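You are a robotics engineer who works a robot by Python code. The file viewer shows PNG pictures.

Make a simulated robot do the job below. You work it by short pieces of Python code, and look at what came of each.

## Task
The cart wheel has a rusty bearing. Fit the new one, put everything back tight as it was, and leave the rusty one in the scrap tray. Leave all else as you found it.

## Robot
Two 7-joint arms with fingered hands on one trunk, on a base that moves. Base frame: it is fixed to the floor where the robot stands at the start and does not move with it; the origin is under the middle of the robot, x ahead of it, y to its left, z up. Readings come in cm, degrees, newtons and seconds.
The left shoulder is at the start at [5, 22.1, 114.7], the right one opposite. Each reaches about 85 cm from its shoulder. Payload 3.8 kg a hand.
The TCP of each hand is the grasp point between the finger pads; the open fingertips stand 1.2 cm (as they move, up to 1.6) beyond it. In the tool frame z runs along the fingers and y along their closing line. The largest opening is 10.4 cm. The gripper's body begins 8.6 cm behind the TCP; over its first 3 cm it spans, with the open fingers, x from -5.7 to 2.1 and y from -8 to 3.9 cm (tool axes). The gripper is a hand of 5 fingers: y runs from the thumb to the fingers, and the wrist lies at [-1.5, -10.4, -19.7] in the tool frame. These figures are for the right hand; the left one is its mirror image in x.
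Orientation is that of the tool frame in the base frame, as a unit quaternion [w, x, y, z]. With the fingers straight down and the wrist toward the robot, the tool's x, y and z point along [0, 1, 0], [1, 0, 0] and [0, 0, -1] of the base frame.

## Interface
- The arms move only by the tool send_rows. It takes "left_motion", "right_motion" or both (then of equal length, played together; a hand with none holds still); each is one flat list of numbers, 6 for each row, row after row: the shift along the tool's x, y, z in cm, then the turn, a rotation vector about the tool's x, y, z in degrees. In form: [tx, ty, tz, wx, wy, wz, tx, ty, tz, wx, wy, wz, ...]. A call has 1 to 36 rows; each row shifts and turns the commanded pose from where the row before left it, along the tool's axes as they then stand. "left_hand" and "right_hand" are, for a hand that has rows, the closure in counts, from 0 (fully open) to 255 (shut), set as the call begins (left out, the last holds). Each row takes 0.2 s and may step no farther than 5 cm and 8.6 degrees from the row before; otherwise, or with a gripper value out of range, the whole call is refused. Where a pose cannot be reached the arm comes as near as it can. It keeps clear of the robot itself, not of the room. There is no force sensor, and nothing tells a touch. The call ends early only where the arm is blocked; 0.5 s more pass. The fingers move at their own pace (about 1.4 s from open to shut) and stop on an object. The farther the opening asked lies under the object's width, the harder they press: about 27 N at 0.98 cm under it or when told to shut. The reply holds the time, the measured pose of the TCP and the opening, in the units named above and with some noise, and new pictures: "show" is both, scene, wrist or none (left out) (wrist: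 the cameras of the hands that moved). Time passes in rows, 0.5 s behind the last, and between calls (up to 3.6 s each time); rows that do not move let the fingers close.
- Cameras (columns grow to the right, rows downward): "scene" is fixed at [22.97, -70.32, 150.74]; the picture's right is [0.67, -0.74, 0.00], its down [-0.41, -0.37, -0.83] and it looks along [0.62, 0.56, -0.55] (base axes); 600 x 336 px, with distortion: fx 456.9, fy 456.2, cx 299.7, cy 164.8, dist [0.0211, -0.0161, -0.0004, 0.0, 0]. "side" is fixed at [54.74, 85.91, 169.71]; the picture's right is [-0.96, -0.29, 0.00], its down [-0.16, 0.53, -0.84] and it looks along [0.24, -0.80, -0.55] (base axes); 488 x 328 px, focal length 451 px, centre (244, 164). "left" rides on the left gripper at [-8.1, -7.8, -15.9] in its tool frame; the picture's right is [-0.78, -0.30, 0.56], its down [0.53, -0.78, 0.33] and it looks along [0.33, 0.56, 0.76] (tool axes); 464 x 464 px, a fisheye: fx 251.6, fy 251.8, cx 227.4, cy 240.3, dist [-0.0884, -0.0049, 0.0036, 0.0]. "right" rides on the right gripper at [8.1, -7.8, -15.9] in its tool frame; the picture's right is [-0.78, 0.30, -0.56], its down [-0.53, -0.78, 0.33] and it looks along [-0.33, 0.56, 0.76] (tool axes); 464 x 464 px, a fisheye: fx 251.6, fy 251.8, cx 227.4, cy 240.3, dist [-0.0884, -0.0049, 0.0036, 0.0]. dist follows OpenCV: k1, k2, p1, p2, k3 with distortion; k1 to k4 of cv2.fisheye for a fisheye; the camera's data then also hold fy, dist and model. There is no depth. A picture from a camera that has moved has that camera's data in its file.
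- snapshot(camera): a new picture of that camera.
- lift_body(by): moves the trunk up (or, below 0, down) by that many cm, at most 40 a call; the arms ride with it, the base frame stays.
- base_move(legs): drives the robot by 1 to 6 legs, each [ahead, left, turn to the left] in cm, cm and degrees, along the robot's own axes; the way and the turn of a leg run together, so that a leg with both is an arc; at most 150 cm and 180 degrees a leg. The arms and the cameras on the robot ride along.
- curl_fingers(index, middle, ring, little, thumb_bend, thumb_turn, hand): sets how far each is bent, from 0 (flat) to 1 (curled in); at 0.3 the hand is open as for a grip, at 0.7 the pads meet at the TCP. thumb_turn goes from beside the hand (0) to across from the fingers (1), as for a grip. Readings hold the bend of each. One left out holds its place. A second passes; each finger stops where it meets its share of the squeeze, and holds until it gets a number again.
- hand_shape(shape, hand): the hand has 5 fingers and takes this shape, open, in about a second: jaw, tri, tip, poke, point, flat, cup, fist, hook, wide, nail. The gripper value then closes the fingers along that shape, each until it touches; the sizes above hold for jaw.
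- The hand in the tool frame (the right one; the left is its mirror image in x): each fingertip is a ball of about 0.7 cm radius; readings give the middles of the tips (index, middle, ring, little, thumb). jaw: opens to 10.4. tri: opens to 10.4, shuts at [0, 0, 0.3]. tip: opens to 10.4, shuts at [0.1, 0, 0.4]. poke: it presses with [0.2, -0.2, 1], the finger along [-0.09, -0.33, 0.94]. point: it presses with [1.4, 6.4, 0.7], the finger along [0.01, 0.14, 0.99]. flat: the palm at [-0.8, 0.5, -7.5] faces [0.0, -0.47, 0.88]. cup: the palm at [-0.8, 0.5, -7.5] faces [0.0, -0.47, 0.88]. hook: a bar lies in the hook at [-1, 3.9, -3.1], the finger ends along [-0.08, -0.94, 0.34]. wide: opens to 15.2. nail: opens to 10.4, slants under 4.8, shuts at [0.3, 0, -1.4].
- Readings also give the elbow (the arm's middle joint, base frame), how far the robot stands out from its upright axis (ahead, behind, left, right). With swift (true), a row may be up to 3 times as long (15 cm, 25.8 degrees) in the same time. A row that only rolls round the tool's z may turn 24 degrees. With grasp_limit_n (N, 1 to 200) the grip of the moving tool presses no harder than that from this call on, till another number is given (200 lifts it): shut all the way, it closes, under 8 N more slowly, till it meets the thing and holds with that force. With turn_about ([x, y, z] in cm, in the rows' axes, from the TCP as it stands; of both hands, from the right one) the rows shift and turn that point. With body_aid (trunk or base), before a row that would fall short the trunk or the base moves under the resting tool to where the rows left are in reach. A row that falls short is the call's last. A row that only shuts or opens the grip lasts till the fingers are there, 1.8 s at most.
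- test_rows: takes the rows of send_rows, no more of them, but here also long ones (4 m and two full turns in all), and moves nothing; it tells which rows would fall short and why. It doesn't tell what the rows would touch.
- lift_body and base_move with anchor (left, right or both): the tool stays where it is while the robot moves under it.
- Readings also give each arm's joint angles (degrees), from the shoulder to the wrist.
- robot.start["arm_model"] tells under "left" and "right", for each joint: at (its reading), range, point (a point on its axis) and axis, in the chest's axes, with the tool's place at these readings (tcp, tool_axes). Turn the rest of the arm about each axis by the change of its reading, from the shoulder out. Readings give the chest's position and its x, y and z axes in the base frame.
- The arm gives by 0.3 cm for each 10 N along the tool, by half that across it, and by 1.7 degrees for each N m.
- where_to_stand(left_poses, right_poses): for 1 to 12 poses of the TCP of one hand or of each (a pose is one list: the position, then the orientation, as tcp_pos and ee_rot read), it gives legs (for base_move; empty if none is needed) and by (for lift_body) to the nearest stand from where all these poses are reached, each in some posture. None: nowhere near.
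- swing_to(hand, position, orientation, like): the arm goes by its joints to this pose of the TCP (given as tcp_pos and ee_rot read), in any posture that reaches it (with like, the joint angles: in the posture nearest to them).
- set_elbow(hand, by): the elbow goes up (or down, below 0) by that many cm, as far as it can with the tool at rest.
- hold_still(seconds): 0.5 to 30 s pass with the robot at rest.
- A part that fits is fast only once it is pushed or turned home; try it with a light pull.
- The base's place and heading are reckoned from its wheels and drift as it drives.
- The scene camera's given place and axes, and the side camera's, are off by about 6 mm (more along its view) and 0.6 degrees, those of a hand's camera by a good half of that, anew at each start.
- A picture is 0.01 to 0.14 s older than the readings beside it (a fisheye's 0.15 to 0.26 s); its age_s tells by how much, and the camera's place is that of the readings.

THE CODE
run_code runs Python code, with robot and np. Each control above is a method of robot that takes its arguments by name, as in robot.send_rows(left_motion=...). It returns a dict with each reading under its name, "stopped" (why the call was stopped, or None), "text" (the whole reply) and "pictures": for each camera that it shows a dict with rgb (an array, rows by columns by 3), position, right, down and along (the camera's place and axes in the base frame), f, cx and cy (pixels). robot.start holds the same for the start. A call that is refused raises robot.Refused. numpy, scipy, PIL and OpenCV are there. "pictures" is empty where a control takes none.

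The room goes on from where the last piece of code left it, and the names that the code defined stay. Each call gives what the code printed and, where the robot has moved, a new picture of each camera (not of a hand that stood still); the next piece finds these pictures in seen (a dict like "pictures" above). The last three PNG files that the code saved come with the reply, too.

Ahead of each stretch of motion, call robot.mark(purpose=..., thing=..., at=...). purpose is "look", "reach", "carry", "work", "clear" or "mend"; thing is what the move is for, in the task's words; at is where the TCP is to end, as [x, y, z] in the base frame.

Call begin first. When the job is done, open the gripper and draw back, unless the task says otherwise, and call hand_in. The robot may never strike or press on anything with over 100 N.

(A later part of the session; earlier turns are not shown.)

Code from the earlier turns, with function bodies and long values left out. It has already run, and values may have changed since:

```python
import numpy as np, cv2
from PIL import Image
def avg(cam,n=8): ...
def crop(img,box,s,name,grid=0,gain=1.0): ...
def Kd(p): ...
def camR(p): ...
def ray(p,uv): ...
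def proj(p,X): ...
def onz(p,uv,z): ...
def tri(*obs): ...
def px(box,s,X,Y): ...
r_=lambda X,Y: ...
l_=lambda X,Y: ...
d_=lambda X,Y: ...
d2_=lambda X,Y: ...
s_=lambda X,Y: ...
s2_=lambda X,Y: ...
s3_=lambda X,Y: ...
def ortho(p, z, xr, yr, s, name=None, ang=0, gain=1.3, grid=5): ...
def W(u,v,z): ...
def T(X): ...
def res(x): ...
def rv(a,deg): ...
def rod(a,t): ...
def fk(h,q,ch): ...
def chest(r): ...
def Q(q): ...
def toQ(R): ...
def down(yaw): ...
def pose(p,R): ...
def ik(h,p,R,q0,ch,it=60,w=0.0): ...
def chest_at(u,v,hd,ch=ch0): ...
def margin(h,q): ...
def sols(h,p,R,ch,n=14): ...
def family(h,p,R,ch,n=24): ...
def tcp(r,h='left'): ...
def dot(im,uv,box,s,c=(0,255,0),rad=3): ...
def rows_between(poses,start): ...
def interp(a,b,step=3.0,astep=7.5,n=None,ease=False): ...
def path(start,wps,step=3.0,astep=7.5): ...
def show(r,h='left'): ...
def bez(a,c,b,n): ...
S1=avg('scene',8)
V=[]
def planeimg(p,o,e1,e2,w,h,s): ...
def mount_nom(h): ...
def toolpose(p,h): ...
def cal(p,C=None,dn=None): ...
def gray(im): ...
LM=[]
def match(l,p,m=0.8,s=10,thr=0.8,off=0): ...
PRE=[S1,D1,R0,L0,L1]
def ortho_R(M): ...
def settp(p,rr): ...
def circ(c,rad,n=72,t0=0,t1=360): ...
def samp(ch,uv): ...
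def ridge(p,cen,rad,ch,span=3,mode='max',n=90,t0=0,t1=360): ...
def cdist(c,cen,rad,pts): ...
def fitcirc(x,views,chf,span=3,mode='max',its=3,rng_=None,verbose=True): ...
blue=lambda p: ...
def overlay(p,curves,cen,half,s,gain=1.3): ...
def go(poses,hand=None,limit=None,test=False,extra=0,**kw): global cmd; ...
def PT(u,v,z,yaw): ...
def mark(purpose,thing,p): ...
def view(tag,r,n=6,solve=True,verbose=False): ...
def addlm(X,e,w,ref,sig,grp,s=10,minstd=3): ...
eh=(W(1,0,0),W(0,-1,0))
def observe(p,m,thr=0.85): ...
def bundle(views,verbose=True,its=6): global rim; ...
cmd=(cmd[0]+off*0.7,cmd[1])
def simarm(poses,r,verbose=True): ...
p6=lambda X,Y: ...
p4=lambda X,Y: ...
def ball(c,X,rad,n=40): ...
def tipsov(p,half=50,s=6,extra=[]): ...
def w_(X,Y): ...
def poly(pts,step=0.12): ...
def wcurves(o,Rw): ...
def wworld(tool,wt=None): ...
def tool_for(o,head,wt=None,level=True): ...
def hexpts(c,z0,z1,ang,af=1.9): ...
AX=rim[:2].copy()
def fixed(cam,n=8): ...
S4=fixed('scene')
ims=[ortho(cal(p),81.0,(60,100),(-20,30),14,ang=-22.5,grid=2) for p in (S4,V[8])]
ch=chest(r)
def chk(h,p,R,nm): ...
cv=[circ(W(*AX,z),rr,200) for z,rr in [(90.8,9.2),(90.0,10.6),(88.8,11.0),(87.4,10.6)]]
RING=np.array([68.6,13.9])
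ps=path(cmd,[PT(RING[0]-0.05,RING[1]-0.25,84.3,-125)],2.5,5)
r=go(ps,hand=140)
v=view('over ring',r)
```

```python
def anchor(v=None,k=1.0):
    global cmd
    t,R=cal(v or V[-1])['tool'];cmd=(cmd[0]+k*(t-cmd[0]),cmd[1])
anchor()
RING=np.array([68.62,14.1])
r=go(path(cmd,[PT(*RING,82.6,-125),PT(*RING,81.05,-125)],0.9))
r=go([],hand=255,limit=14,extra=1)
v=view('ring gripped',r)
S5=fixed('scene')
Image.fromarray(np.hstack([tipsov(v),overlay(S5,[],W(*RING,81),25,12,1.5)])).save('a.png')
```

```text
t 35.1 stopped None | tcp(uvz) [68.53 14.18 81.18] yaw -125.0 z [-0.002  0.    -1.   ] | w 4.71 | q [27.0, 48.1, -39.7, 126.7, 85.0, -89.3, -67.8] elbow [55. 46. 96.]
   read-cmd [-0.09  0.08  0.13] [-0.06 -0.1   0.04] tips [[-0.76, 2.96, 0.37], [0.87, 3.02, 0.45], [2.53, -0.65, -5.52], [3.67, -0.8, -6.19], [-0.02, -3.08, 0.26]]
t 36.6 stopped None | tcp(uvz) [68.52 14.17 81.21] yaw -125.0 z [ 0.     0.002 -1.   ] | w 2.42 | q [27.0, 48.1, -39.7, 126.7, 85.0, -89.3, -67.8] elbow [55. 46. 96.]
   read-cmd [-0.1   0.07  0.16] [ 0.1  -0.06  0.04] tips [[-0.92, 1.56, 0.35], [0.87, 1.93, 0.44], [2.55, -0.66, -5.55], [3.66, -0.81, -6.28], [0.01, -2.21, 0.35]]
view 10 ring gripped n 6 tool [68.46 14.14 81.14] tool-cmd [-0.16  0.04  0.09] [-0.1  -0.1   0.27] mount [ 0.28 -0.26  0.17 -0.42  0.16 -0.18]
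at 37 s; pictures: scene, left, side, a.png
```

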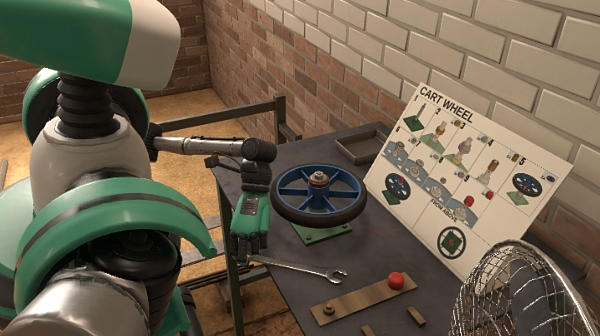

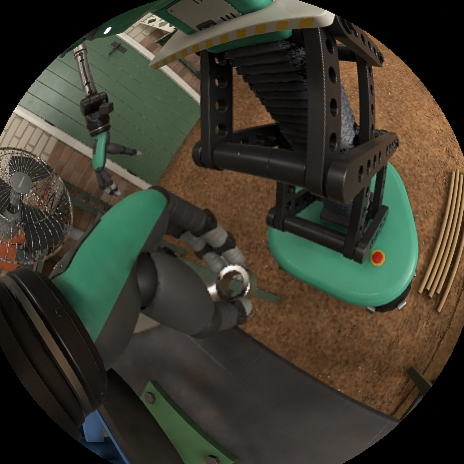

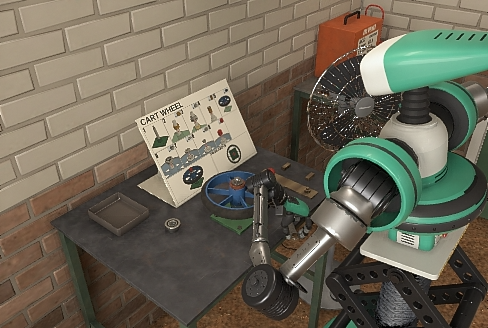

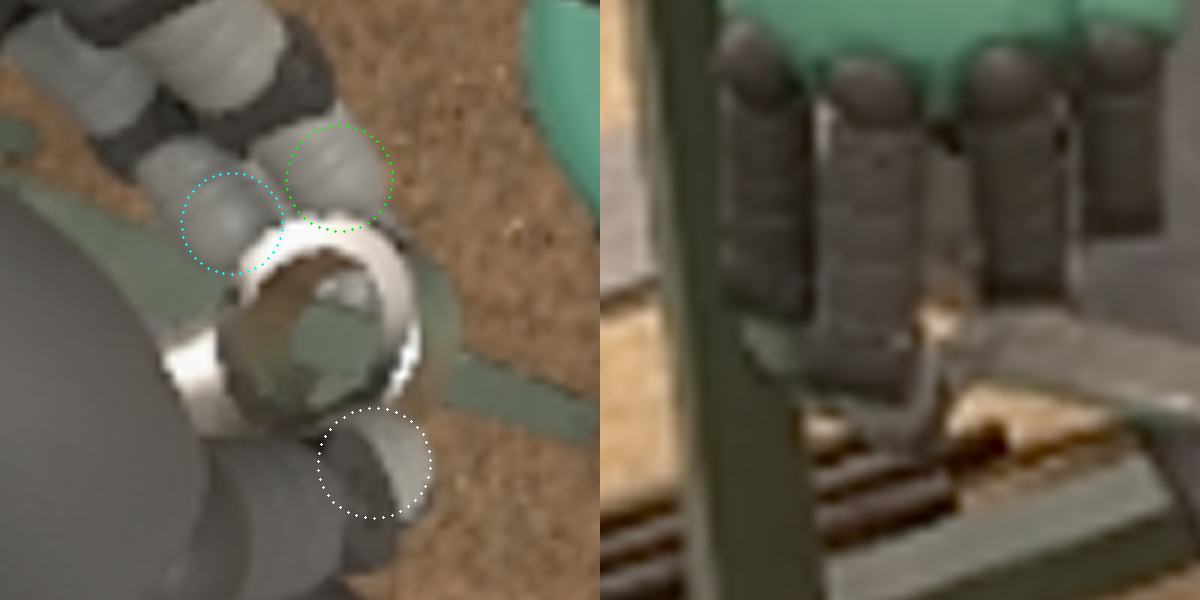

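```python
ps=[]
for t in np.arange(1,15)/14:
    s=t*t*(3-2*t)*0.5+t*0.5;h=-43*(1-s);J=np.array([83.3,0.4])*(1-s)+np.array([89.1,-1.0])*s;Rg=J-20.1*np.array([np.cos(np.radians(h)),np.sin(np.radians(h))])
    ps.append(PT(*Rg,81.05+min(0.2,t),-125+43*s))
print([T(p).round(1) for p,R in ps]);go(ps,test=True)
r=go(ps)
v=view('ring dragged',r)
S5=fixed('scene')
Image.fromarray(np.hstack([ortho(cal(p),81.0,(64,96),(-10,10),28,ang=-22.5,grid=1) for p in (S5,v)])).save('a.png')
```

```text
[array([68.4, 13.6, 81.1]), array([68.2, 12.8, 81.2]), array([68. , 11.9, 81.2]), array([67.8, 10.9, 81.2]), array([67.6,  9.7, 81.2]), array([67.5,  8.4, 81.2]), array([67.5,  7.1, 81.2]), array([67.6,  5.7, 81.2]), array([67.7,  4.3, 81.2]), array([67.9,  3. , 81.2]), array([68.2,  1.7, 81.2]), array([68.5,  0.6, 81.2]), array([68.8, -0.3, 81.2]), array([69. , -1. , 81.2])]
14 rows: every row is in reach
t 39.9 stopped None | tcp(uvz) [68.91 -0.85 81.61] yaw -81.9 z [ 0.005 -0.003 -1.   ] | w 2.14 | q [24.6, 27.1, -51.9, 131.3, 42.4, -79.7, -14.1] elbow [55. 37. 89.]
   read-cmd [-0.09  0.15  0.36] [-0.2   0.26 -0.14] tips [[-0.92, 1.56, 0.35], [0.98, 1.74, 0.31], [2.52, -0.46, -6.55], [3.7, -0.47, -7.06], [-0.07, -2.01, 0.33]]
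view 11 ring dragged n 9 tool [68.84 -0.83 81.58] tool-cmd [-0.16  0.17  0.33] [0.02 0.17 0.2 ] mount [ 0.29 -0.26  0.16 -0.43  0.19 -0.17]
at 40 s; pictures: scene, left, side, a.png
```

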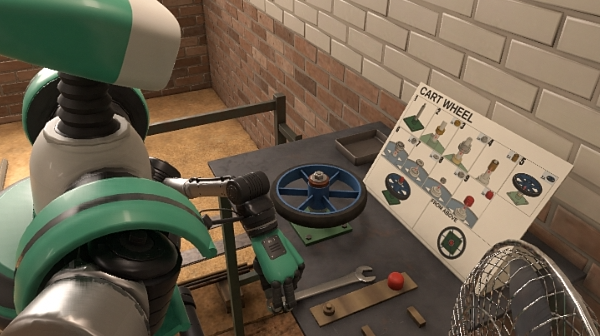

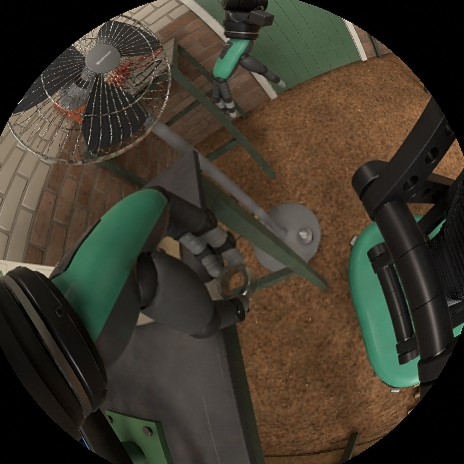

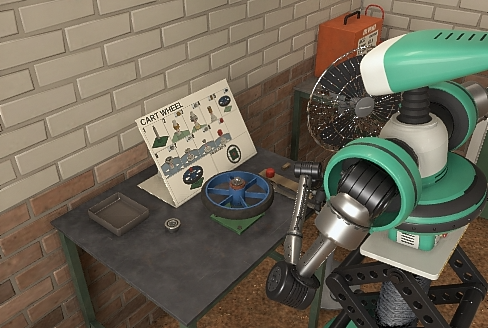

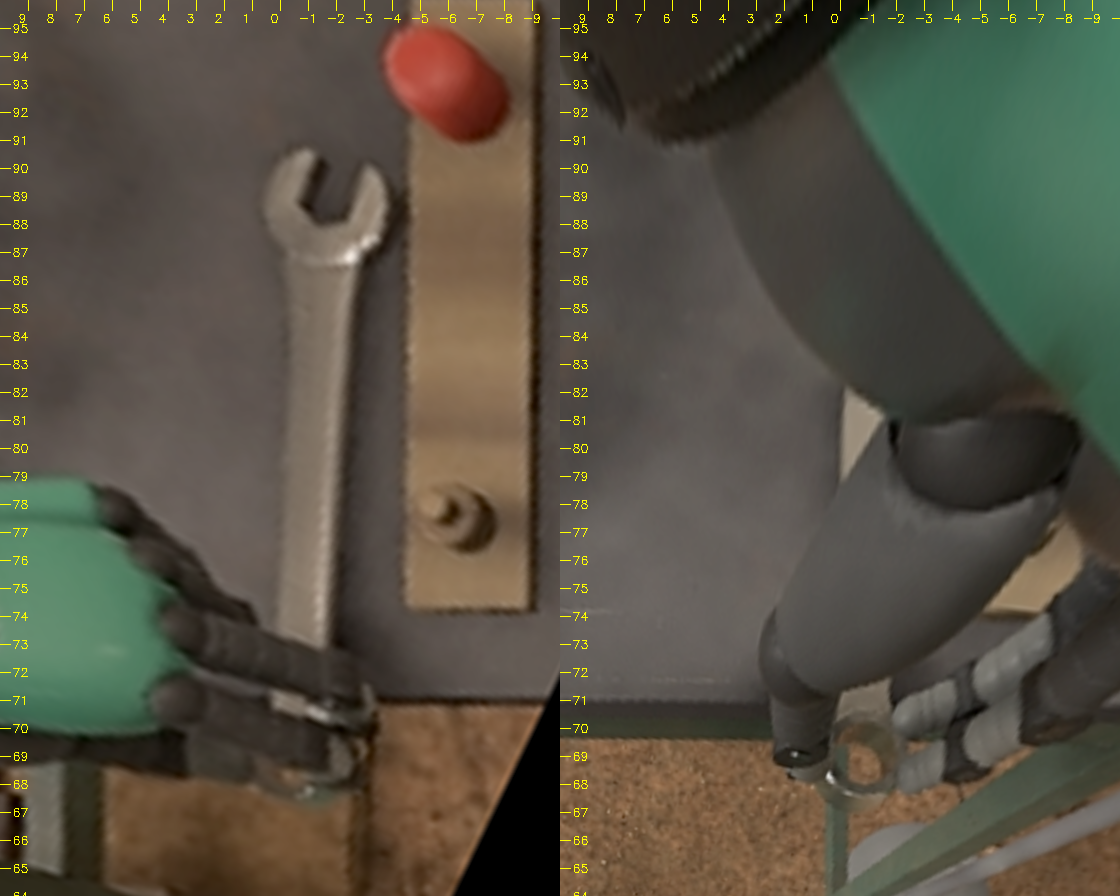

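```python
anchor()
u0=T(cmd[0])
r=go([PT(u0[0],u0[1],81.15,-82)])
r=go([],hand=145,extra=1)
ps=path(cmd,[PT(u0[0],u0[1],83.5,-82)+(1.2,),PT(72,-1,85,-85)])
r=go(ps)
mark('mend','dropped wrench: pick it up at its middle',W(80.2,-1.3,81))
r=robot.hand_shape(shape='nail',hand='left');print(r['left_fingertips'],r['left_bend'],r['left_grip_width'])
ps=path(cmd,[PT(80.0,-1.3,84.2,-92.5)],2.5,4)
simarm(ps+path(ps[-1],[PT(80.0,-1.3,80.5,-92.5)]),r)
r=go(ps,hand=170)
v=view('nail over wrench',r);print(r['left_bend'])
S5=fixed('scene');D5=fixed('side')
t=cal(v)['tool'][0]
Image.fromarray(np.hstack([tipsov(v,60,5),overlay(S5,[],t+[0,0,3],50,6,1.5)])).save('a.png')
Image.fromarray(np.hstack([ortho(cal(p),81.0,(64,96),(-10,10),28,ang=-22.5,grid=1) for p in (S5,v)])).save('b.png')
```

```text
t 40.6 stopped None | tcp(uvz) [68.93 -0.72 81.09] yaw -82.1 z [ 0.002 -0.001 -1.   ] | w 2.16 | q [24.4, 27.2, -52.1, 130.8, 42.3, -79.2, -14.4] elbow [55. 37. 89.]
   read-cmd [ 0.09  0.12 -0.06] [-0.1   0.13  0.09] tips [[-0.92, 1.56, 0.35], [0.98, 1.74, 0.31], [2.52, -0.46, -6.55], [3.7, -0.47, -7.06], [-0.07, -2.01, 0.33]]
t 42.3 stopped None | tcp(uvz) [68.97 -0.73 81.13] yaw -82.1 z [-0.002  0.001 -1.   ] | w 4.45 | q [24.5, 27.1, -52.1, 130.6, 42.4, -79.5, -14.3] elbow [55. 37. 89.]
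   read-cmd [ 0.13  0.1  -0.02] [ 0.1  -0.13  0.09] tips [[-0.88, 2.99, 0.46], [0.85, 3.03, 0.41], [2.54, -0.68, -5.71], [3.71, -0.78, -6.3], [0.03, -3.15, 0.3]]
t 43.6 stopped None | tcp(uvz) [72.01 -1.04 85.09] yaw -84.9 z [ 0.  0. -1.] | w 4.43 | q [32.1, 23.3, -48.5, 127.4, 50.5, -85.2, -16.4] elbow [59. 35. 90.]
   read-cmd [ 0.01 -0.04  0.09] [ 0.    0.   -0.12] tips [[-0.88, 2.99, 0.46], [0.85, 3.03, 0.41], [2.53, -0.65, -5.64], [3.61, -0.94, -6.15], [0.03, -3.15, 0.3]]
[[-0.03, 5.72, 0.29], [0.95, -0.37, -4.47], [2.53, -0.65, -5.64], [3.61, -0.94, -6.15], [-0.02, -5.85, 0.17]] [0.31, 0.91, 0.95, 0.96, 0.33, 0.98] 9.93
min forearm-axis clearance (np.float64(6.3), 5, array([62., 33., 91.]), array([ 39.,  19., -48., 105.,  59., -80., -37.])) end q [ 39.  19. -48. 105.  59. -80. -37.] elbow [62. 33. 91.] err 0.00
t 45.8 stopped None | tcp(uvz) [79.74 -1.26 84.02] yaw -92.3 z [ 0.    -0.002 -1.   ] | w 4.07 | q [41.2, 18.8, -46.3, 108.6, 60.9, -84.3, -32.8] elbow [63. 34. 92.]
   read-cmd [-0.26  0.04 -0.18] [-0.11  0.02 -0.18] tips [[-0.1, 2.53, -1.49], [0.91, -0.4, -4.67], [2.53, -0.65, -5.64], [3.61, -0.94, -6.15], [-0.09, -2.75, -1.49]]
view 12 nail over wrench n 3 tool [79.62 -1.36 84.05] tool-cmd [-0.38 -0.06 -0.15] [ 0.12 -0.12  0.18] mount [ 0.3  -0.25  0.16 -0.44  0.21 -0.16]
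[0.66, 0.93, 0.95, 0.96, 0.43, 1.0]
at 46 s; pictures: scene, left, side, a.png, b.png
```

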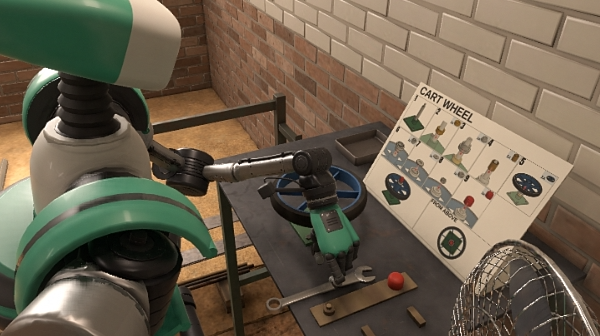

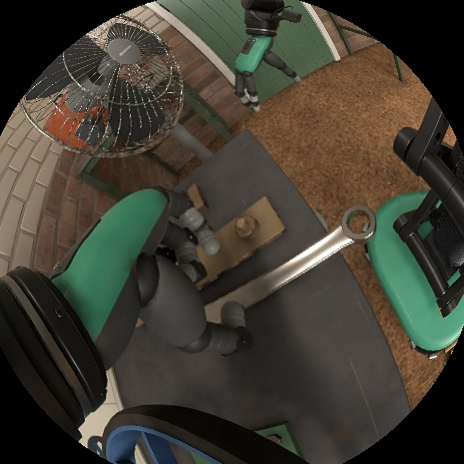

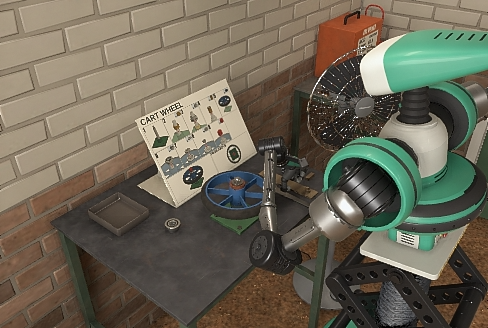

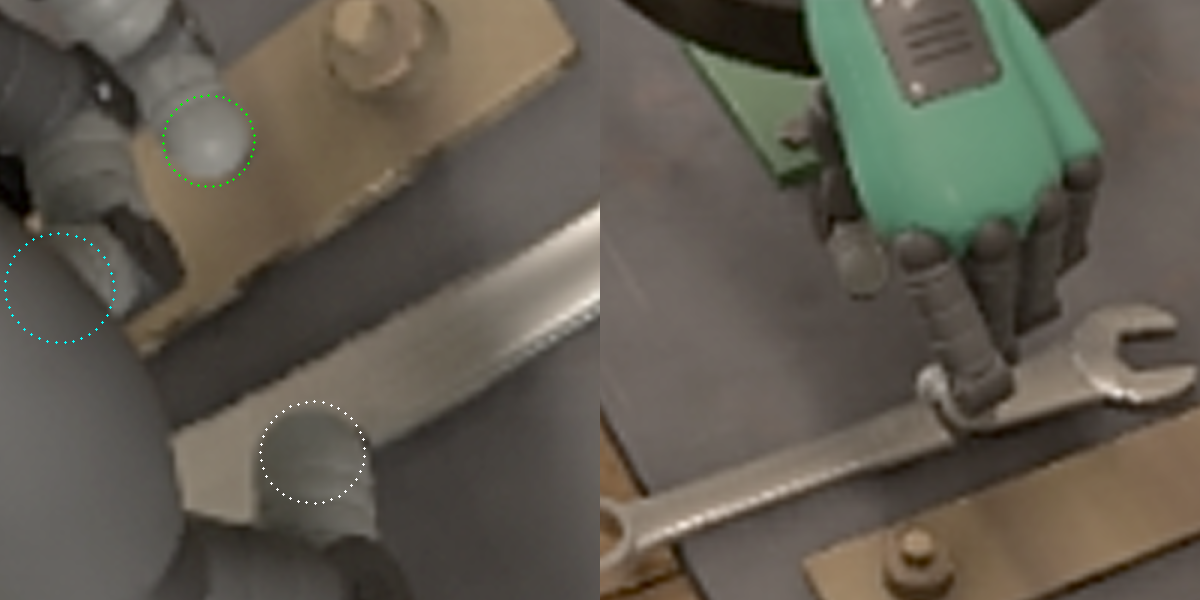

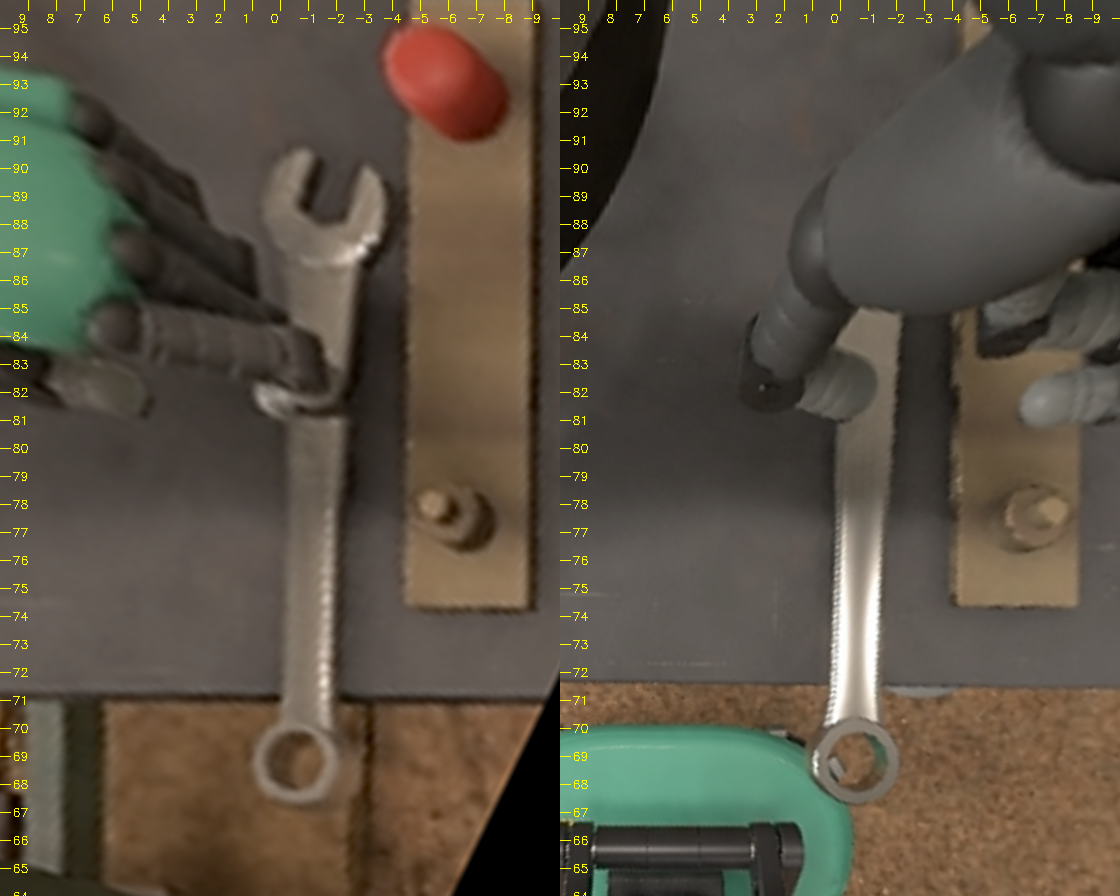

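```python
print([(LM[i]['grp'],i) for i in v['obs']],v['err'].round(2))
def addpx(p,uv,z,w,sig,grp,s=20):
    addlm(onz(cal(p),uv,z),eh,w,p,sig,grp,s)
ZS=80.73;ZT=80.43
addpx(V[6],p6(1016,446),ZS,1.6,0.3,'strip2');addpx(V[6],p6(1085,602),ZS,1.6,0.3,'strip2');addpx(V[6],p6(293,789),ZS,1.4,0.3,'strip2')
addpx(V[6],p6(862,36),ZT,2.5,0.4,'tcorner')
addlm(W(74.6,10,ZT),eh,5,V[9],0.5,'scratch',10)
addlm(W(81.55,11.35,81.2),eh,2.0,V[0],0.3,'plate',20);addlm(W(81.55,23.2,81.2),eh,2.0,V[10],0.3,'plate',20)
addlm(W(82.9,12.7,81.45),eh,1.8,V[11],0.3,'screw',20);addlm(W(82.9,21.9,81.45),eh,1.8,V[11],0.3,'screw',20)
for l in LM:
    if l['grp']=='strip':l['sig']=0.6
for p in PRE+V:observe(p,1.0,0.85)
bundle(PRE+V,False,10)
for p in PRE+V:observe(p,0.6,0.85)
bundle(PRE+V,True,10)
for i,l in enumerate(LM):
    if l['grp'] not in('sheet','floor','wall'):print(i,l['grp'],T(l['X']).round(2),[k-5 for k,p in enumerate(PRE+V) if i in p['obs']])
print(T(cal(v)['tool'][0]))
c=cal(S5);t,R=cal(v)['tool']
Image.fromarray(overlay(S5,[ball(c,t+R@np.array(x),0.7) for x in v['r']['left_fingertips']],t+[0,0,2],25,14,1.5)).save('a.png')
Image.fromarray(np.hstack([ortho(cal(p),80.8,(64,96),(-10,10),28,ang=-22.5,grid=1) for p in (S5,v)])).save('b.png')
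```

```text
[('strip', 20), ('strip', 21), ('floor', 34)] [[ 0.29 -0.04]
 [-0.08  0.18]
 [ 0.02 -0.42]]
scene [ 0.01  0.7  -0.14  0.52  0.36  0.22] +- [0.21 0.18 0.2  0.07 0.13 0.09]
side [ 0.2  -0.18  0.    0.24  0.28  0.06] +- [0.23 0.17 0.24 0.07 0.12 0.09]
left [ 0.3  -0.22  0.16 -0.43  0.19 -0.16] +- [0.06 0.06 0.18 0.09 0.08 0.1 ]
right [-0.01  0.11 -0.19  0.02  0.43  0.01] +- [0.14 0.15 0.19 0.23 0.22 0.24]
drift [ 0.18  0.04 -0.   -0.01  0.01 -0.35] +- [0.15 0.15 0.04 0.05 0.05 0.14]
rim [87.61 17.35 90.78  9.2 ] [0.06 0.06 0.18 0.01]
  scene  29 med 0.05 max 2.73 rim 57 0.10 []
  side  31 med 0.05 max 0.87 rim 58 0.12 []
  right  43 med 0.08 max 0.31 rim 54 0.19 [ 0.01 -0.    0.01 -0.02 -0.06  0.04]
  left  36 med 0.08 max 1.37 rim 56 0.14 [ 0.05 -0.05 -0.01  0.18  0.1   0.04]
  left  40 med 0.06 max 0.63 rim 32 0.13 [-0.05  0.04 -0.02 -0.06  0.03 -0.17]
  left after drive 38 med 0.05 max 0.49 rim 59 0.12 [ 0.03  0.05 -0.   -0.01 -0.03  0.02]
  left above cap 25 med 0.06 max 0.52 rim 45 0.19 [-0.06  0.01  0.05 -0.01  0.01 -0.54]
  left cap gripped 25 med 0.09 max 0.50 rim 42 0.21 [ 0.07 -0.06  0.05 -0.05  0.1   0.01]
  left cap pulled 26 med 0.09 max 2.50 rim 44 0.19 [ 0.01  0.04 -0.08  0.03  0.13 -0.03]
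  left over strip 5 med 0.29 max 0.28 rim 0 0.00 [ 0.05  0.03  0.02 -0.12 -0.1  -0.02]
  left cap down 3 med 0.13 max 0.25 rim 0 0.00 [-0.07 -0.01  0.05  0.07 -0.17 -0.2 ]
  left over wrench 8 med 0.20 max 0.28 rim 0 0.00 [ 0.19  0.05  0.06  0.17  0.15 -0.21]
  left wrench gripped 7 med 0.18 max 0.24 rim 0 0.00 [-0.11 -0.03  0.02 -0.01 -0.1   0.08]
  left wrench before nut 8 med 0.11 max 0.77 rim 36 0.17 [-0.05  0.05 -0.03 -0.12  0.27  0.03]
  left over ring 7 med 0.05 max 0.08 rim 8 0.23 [ 0.06 -0.06 -0.1  -0.17 -0.11  0.23]
  left ring gripped 6 med 0.07 max 0.12 rim 5 0.00 [-0.01 -0.01 -0.   -0.16 -0.    0.09]
  left ring dragged 10 med 0.15 max 0.17 rim 1 0.00 [-0.    0.02 -0.01  0.24 -0.08  0.26]
  left nail over wrench 5 med 0.15 max 0.43 rim 15 0.37 [-0.08 -0.09 -0.02  0.07 -0.26  0.38]
20 strip [74.46 -4.41 80.74] [-5, -4, -3, -2, -1, 0, 1, 2, 3, 4, 6, 7, 12]
21 strip [74.37 -8.76 80.88] [-5, -4, -3, -2, 0, 1, 2, 3, 4, 5, 6, 7, 12]
22 strip [96.47 -4.57 80.85] [-5, -3, -2, -1, 0, 1, 2, 3, 6, 7]
23 strip [96.39 -9.05 80.86] [-5, -4, -3, -2, -1, 0, 1, 2, 3, 6, 7]
42 plate [81.26 23.17 82.9 ] [1, 2, 3]
43 plate [80.17 13.89 90.61] [-5, -2, 0, 1, 2, 3]
44 plate [94.09 11.07 80.15] [0, 1, 3]
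45 plate [93.47 23.3  81.24] [-4, -2, 0, 1, 2, 3]
46 newbearing [99.27 33.8  82.65] [-2, 1, 2, 3]
47 table [ 71.59 -20.02  80.42] [0]
48 strip2 [74.44 -8.58 80.85] [-5, -4, -3, -2, -1, 0, 1, 2, 3, 4, 5, 6, 7, 8, 12]
49 strip2 [74.47 -4.32 80.71] [-5, -4, -3, -2, -1, 0, 1, 2, 3, 4, 5, 6, 7, 8, 12]
50 strip2 [96.23 -8.86 80.84] [-5, -4, -3, -2, -1, 0, 1, 2, 3, 6, 7]
51 tcorner [ 71.5  -20.03  80.43] [6]
52 scratch [74.56  9.97 80.44] [9]
53 plate [81.56 11.33 81.21] [0]
54 screw [83.14 12.75 81.27] [-1, 11]
[79.65655506 -1.35754234 84.03725842]
at 46 s; pictures: a.png, b.png
```

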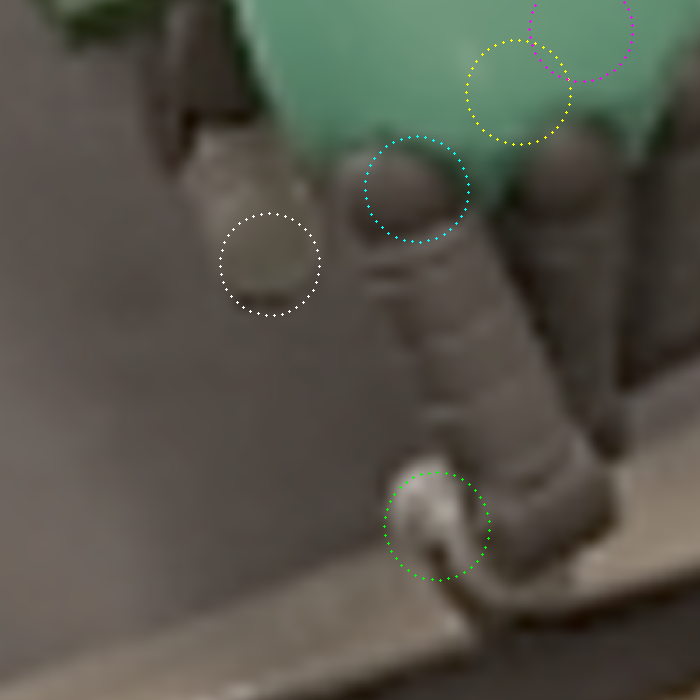

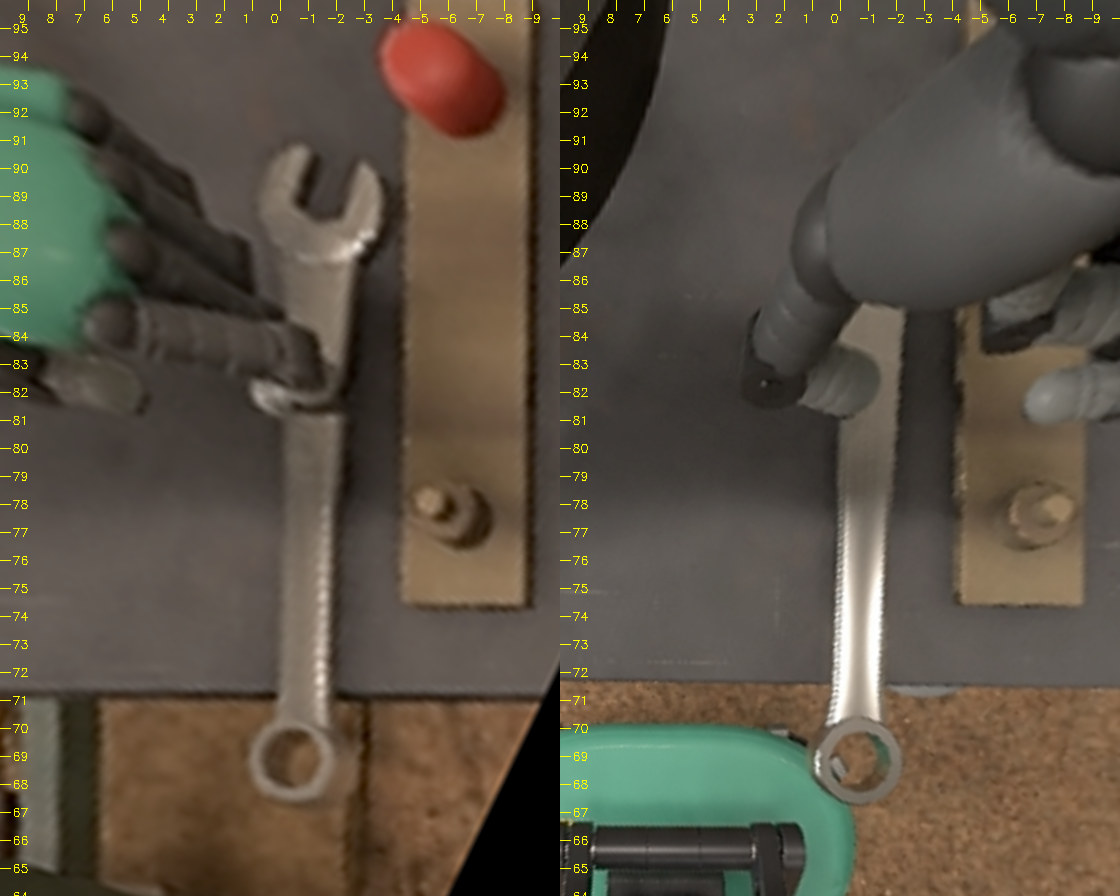

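```python
OFF={42,43,44,52,53}
_obs=observe
def observe(p,m,thr=0.85):
    _obs(p,m,thr)
    for i in OFF:p['obs'].pop(i,None)
for p in PRE+V:
    for i in OFF:p['obs'].pop(i,None)
bundle(PRE+V,False,8);anchor()
r=go(path(cmd,[PT(79.6,-1.0,81.0,-92.3)+(1.1,),PT(79.6,-1.0,79.55,-92.3)+(0.4,)]),hand=185)
v=view('nails down',r)
Image.fromarray(np.hstack([tipsov(v,50,6),overlay(fixed('scene'),[],W(80,-1,83),40,7.5,1.5)])).save('a.png')
```

```text
t 47.7 stopped None | tcp(uvz) [79.9  -0.87 79.62] yaw -92.3 z [ 0.002 -0.002 -1.   ] | w 2.85 | q [37.8, 19.9, -47.9, 105.1, 59.2, -79.2, -37.3] elbow [61. 34. 91.]
   read-cmd [0.3  0.13 0.07] [-0.09  0.14  0.02] tips [[-0.21, 2.16, -1.41], [0.91, -0.4, -4.67], [2.51, -0.65, -5.57], [3.61, -0.74, -6.15], [-0.17, -2.16, -1.48]]
view 13 nails down n 5 tool [79.84 -0.93 79.63] tool-cmd [0.24 0.07 0.08] [-0.07 -0.06  0.02] mount [ 0.31 -0.22  0.16 -0.42  0.2  -0.16]
at 48 s; pictures: scene, left, side, a.png
```

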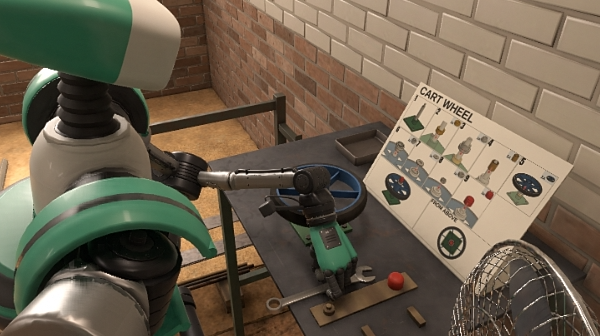

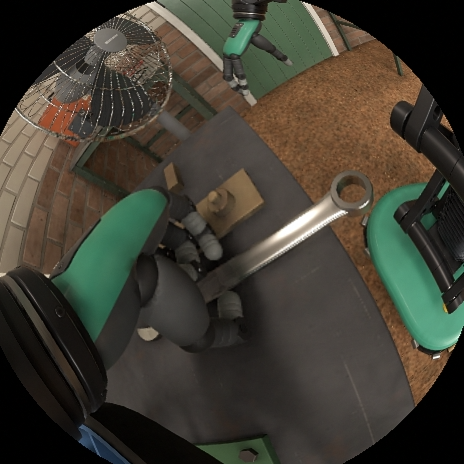

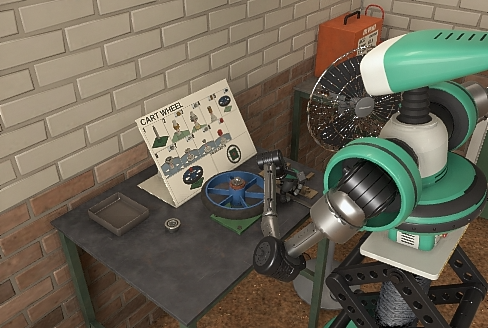

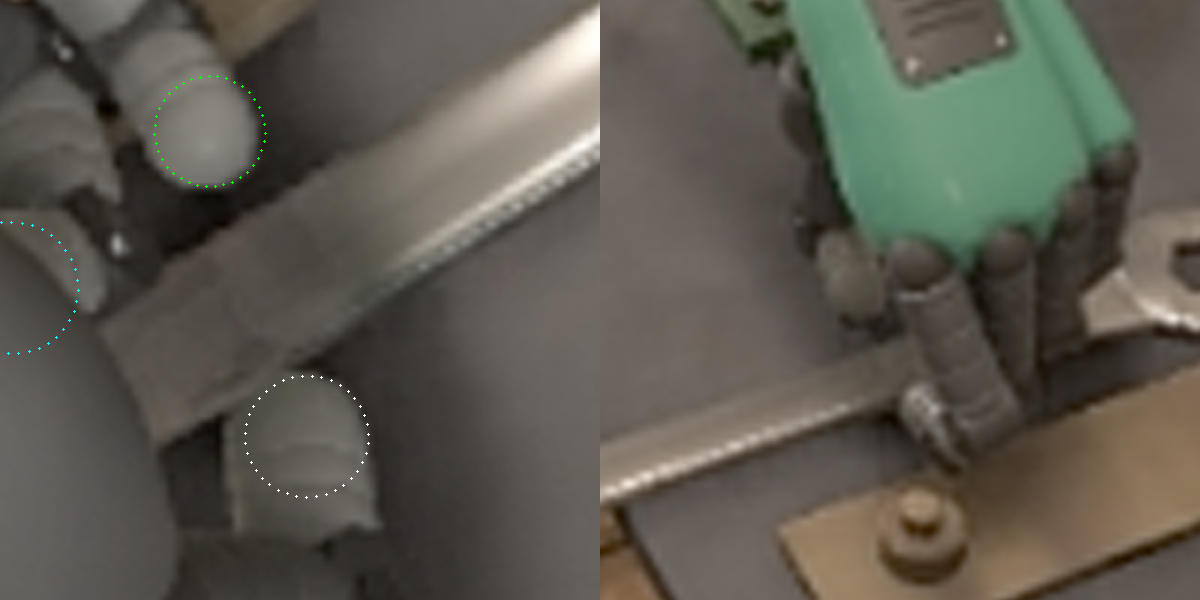

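```python
r=go([(cmd[0]+[0,0,-0.22],cmd[1])])
v=view('nails down 2',r)
print(r['left_bend'],V[-2]['r']['left_bend'])
Image.fromarray(np.hstack([tipsov(V[-2],50,6),tipsov(v,50,6)])).save('a.png')
```

```text
t 48.2 stopped None | tcp(uvz) [79.92 -0.94 79.54] yaw -92.3 z [ 0.004 -0.001 -1.   ] | w 2.86 | q [37.7, 19.9, -48.0, 105.0, 59.1, -79.0, -37.5] elbow [61. 34. 91.]
   read-cmd [0.32 0.06 0.21] [-0.06  0.25  0.02] tips [[-0.21, 2.16, -1.41], [0.91, -0.4, -4.67], [2.51, -0.65, -5.57], [3.61, -0.74, -6.15], [-0.17, -2.16, -1.48]]
view 14 nails down 2 n 5 tool [79.84 -0.96 79.5 ] tool-cmd [0.24 0.04 0.17] [-0.09  0.   -0.02] mount [ 0.32 -0.22  0.16 -0.41  0.21 -0.17]
[0.71, 0.93, 0.95, 0.96, 0.5, 1.0] [0.71, 0.93, 0.95, 0.96, 0.5, 1.0]
at 48 s; pictures: scene, side, a.png
```

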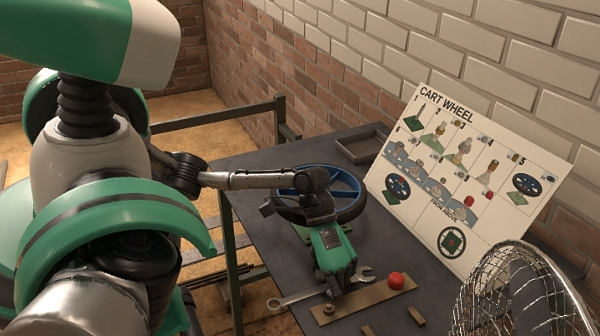

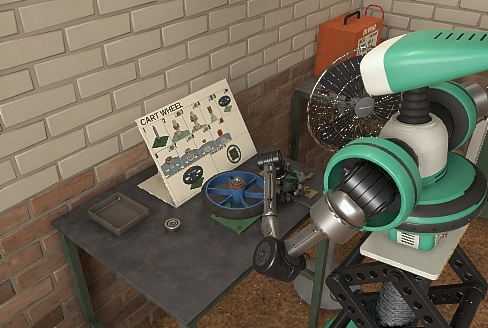

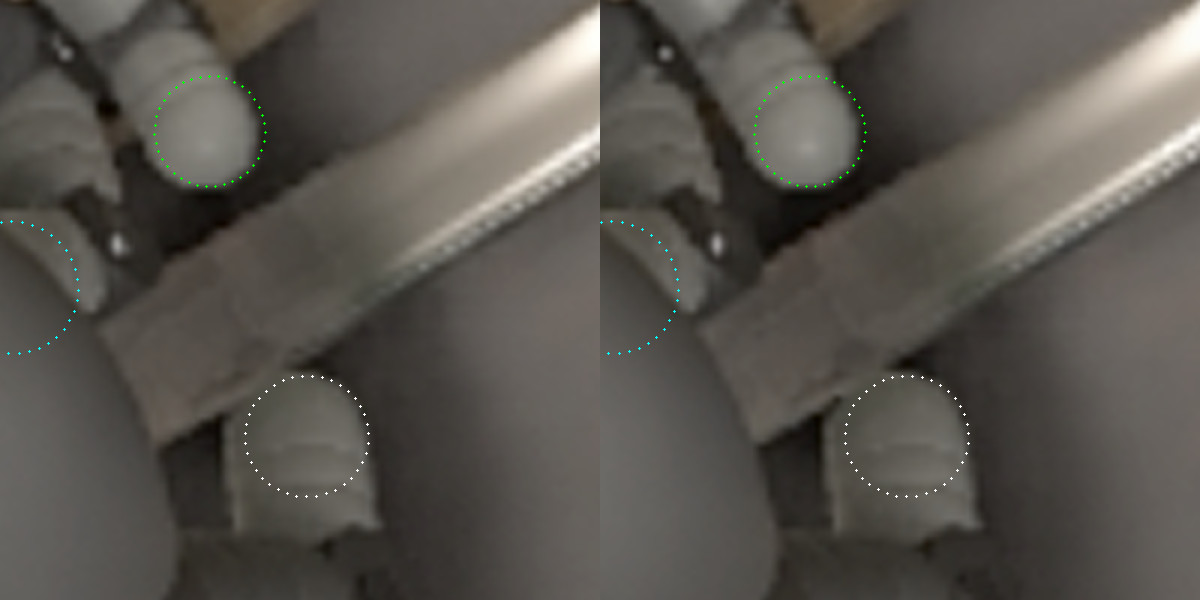

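```python
r=go([],hand=255,limit=8,extra=1)
va=view('nail shut',r,4)
r=go(path(cmd,[(cmd[0]+[0,0,1.7],cmd[1])],0.6))
v=view('nail lifted',r)
S6=fixed('scene')
Image.fromarray(np.hstack([tipsov(va,50,6),tipsov(v,50,6)])).save('a.png')
crop(S6['rgb'],(255,245,395,325),8,'b.png',10,1.4)
```

```text
t 49.7 stopped None | tcp(uvz) [79.92 -0.9  79.56] yaw -92.3 z [ 0.004 -0.001 -1.   ] | w 1.49 | q [37.7, 20.0, -48.0, 105.0, 59.1, -79.0, -37.4] elbow [61. 34. 91.]
   read-cmd [0.32 0.1  0.23] [-0.06  0.25  0.02] tips [[-0.29, 1.42, -1.44], [0.93, -0.32, -5.2], [2.48, -0.74, -5.99], [3.6, -0.71, -6.43], [-0.1, -1.6, -1.57]]
view 15 nail shut n 5 tool [79.82 -0.86 79.48] tool-cmd [0.22 0.14 0.15] [-0.09  0.09 -0.15] mount [ 0.32 -0.23  0.16 -0.41  0.21 -0.19]
t 50.8 stopped None | tcp(uvz) [80.02 -0.88 81.1 ] yaw -92.3 z [ 0.004 -0.001 -1.   ] | w 1.36 | q [38.7, 19.9, -47.3, 106.5, 59.8, -80.8, -35.9] elbow [62. 34. 91.]
   read-cmd [0.42 0.12 0.07] [-0.06  0.25  0.02] tips [[-0.31, 1.37, -1.25], [0.93, -0.33, -5.86], [2.45, -0.49, -6.55], [3.65, -0.68, -6.98], [-0.36, -1.6, -1.59]]
view 16 nail lifted n 5 tool [79.86 -0.92 80.97] tool-cmd [ 0.26  0.08 -0.06] [ 0.01 -0.04  0.43] mount [ 0.34 -0.22  0.16 -0.39  0.24 -0.18]
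at 51 s; pictures: scene, left, side, a.png, b.png
```

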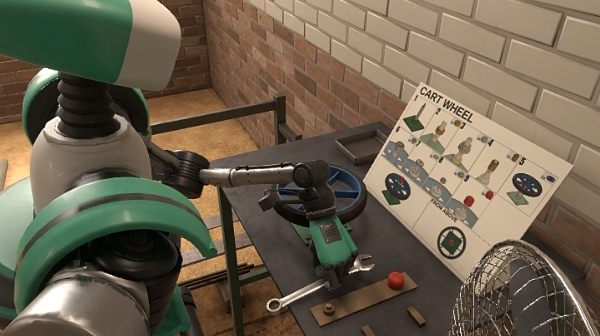

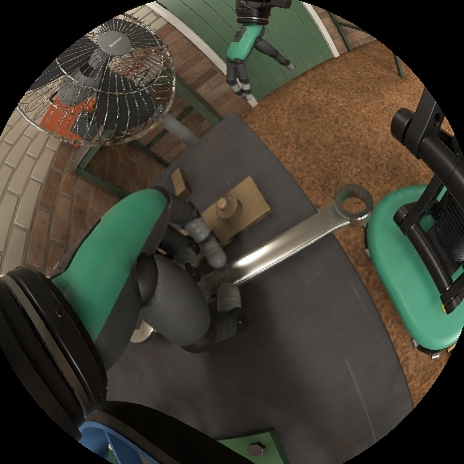

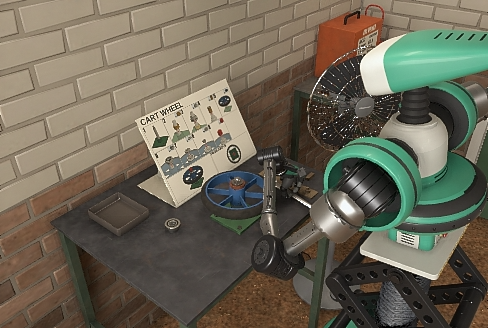

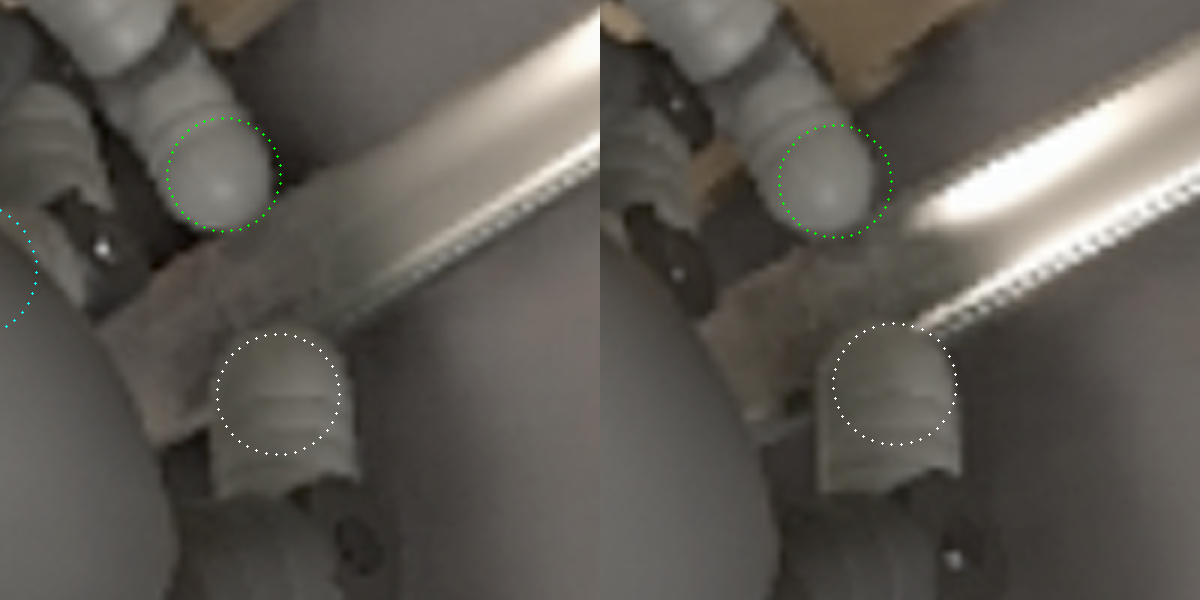

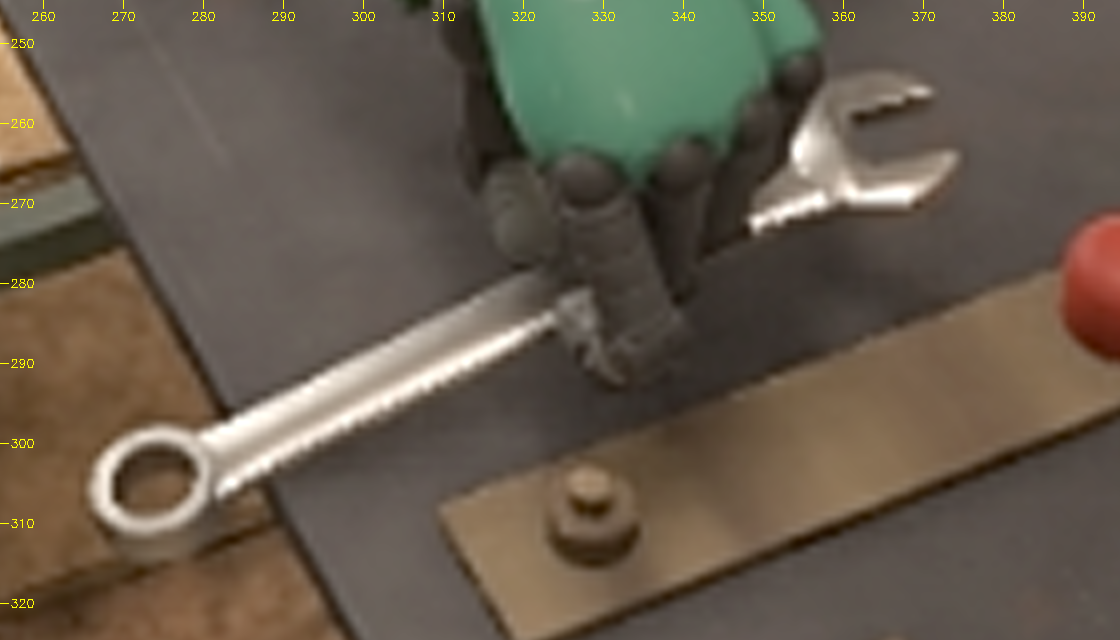

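```python
for nm,o in [('plate fr corner',[(V[9],(166,73)),(V[10],(152,57))]),('knee right',[(V[9],(213,163)),(V[10],(200,155)),(V[11],(366,178))]),('knee left',[(V[9],(356,190)),(V[10],(356,183))])]:
    X,e=tri(*[(cal(p),uv) for p,uv in o]);print(nm,T(X).round(1),e)
def horiz(roll):  # z along +u ; roll 0: y=+v (wrist right), 90: y down (wrist above), 180: y=-v
    a=np.radians(roll);y=W(0,np.cos(a),-np.sin(a));z=W(1,0,0);return np.c_[np.cross(y,z),y,z]
chn=chest(r)
for back,dv in [(16,0),(20,0),(20,-6),(25,0)]:
    ch=(chn[0]+W(-back,dv,0),chn[1]);print('back',back,dv)
    for q0 in sols('left',W(68.5,-0.7,80.8),horiz(0),ch,16)[:4]:
        q=q0.copy();mm=99;es=0
        for a in range(0,181,10):
            q,e=ik('left',W(68.5,-0.7,80.8),horiz(a),q,ch);mm=min(mm,margin('left',q));es=max(es,e)
        print('  ',q0.round(0),'->',q.round(0),round(mm),round(es,2),T(fk('left',q0,ch)[3][3]).round(0),T(fk('left',q,ch)[3][3]).round(0))
```

```text
plate fr corner [52.1 -0.6 93.2] [array([ 3.4, -2.4]), array([-3.5,  2.5])]
knee right [54.5 -8.3 73.8] [array([ 0.6, -0.3]), array([ 0.1, -0.5]), array([-1.5,  0.2])]
knee left [42.7 10.7 53. ] [array([ 2., -0.]), array([-2.1,  0.1])]
back 16 0
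   [ 11. -14. -58.  68.  86.  97.   9.] -> [-11.  10. -36. 109. 164.  -2. 103.] 0 0.01 [33. 17. 87.] [23. 29. 86.]
   [  27.   -8.  -79.   68.  -69. -111. -169.] -> [-11.  10. -35. 109. -21.   2. -72.] 3 0.0 [40. 19. 88.] [23. 29. 86.]
   [ -0. -23. -42.  68.  66.  84.  12.] -> [-11.  10. -36. 109. 164.  -2. 103.] 0 0.01 [28. 13. 89.] [23. 29. 86.]
   [  -0.  -23.  -42.   68. -114.  -84. -168.] -> [ -10.   11.  -37.  109.   29.    2. -121.] 0 0.01 [28. 13. 89.] [23. 30. 86.]
back 20 0
   [ 27. -11. -70.  62. 106. 103.  11.] -> [ -3.  10. -36. 104. 164.  -1. 108.] 0 0.01 [36. 18. 88.] [22. 29. 86.]
   [  14.  -18.  -51.   62.  -96.  -91. -170.] -> [  -2.   10.  -36.  104.   29.    1. -117.] 2 0.01 [30. 15. 88.] [23. 30. 86.]
   [  40.   -9.  -88.   62.  -50. -114. -163.] -> [ -3.  10. -36. 104. -24.   1. -64.] 1 0.0 [41. 19. 91.] [22. 29. 86.]
   [   9.  -23.  -42.   62. -108.  -85. -168.] -> [  -2.   11.  -37.  104.   39.    1. -127.] 0 0.01 [28. 13. 89.] [23. 30. 86.]
back 20 -6
   [ 14.  -4. -56.  76.  93.  92.   7.] -> [ -4.  20. -32. 109. 164.  -3. 115.] 0 0.01 [30. 15. 86.] [22. 28. 87.]
   [  32.    3.  -79.   76.  -61. -109. -168.] -> [ -4.  21. -33. 109.   1.   3. -81.] 4 0.0 [38. 19. 88.] [22. 29. 87.]
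   [  37.    4.  -84.   76.  -55. -113. -166.] -> [ -4.  20. -33. 109.  -8.   3. -73.] 2 0.0 [40. 19. 89.] [22. 29. 87.]
   [   4.  -13.  -42.   76. -104.  -80. -172.] -> [  -0.   25.  -38.  109.   64.    6. -140.] 0 0.01 [26. 11. 87.] [24. 31. 87.]
back 25 0
   [ 43. -13. -84.  51. 131. 106.  19.] -> [  7.   9. -37.  96. 164.  -1. 113.] 0 0.0 [37. 17. 92.] [22. 29. 86.]
   [  37.  -14.  -73.   51.  -63. -102. -164.] -> [  7.  10. -37.  96.  11.   1. -94.] 8 0.0 [35. 16. 91.] [22. 29. 86.]
   [ 29. -17. -59.  51. 101.  95.  14.] -> [  7.   9. -37.  96. 164.  -1. 113.] 0 0.01 [32. 15. 90.] [22. 29. 86.]
   [  70.  -21. -132.   51.   17. -113. -136.] -> [ 37.  29. -76.  96. -75. -31.  24.] 2 0.01 [ 43.  13. 100.] [34. 38. 92.]
at 51 s; pictures: none, as the robot has not moved
```

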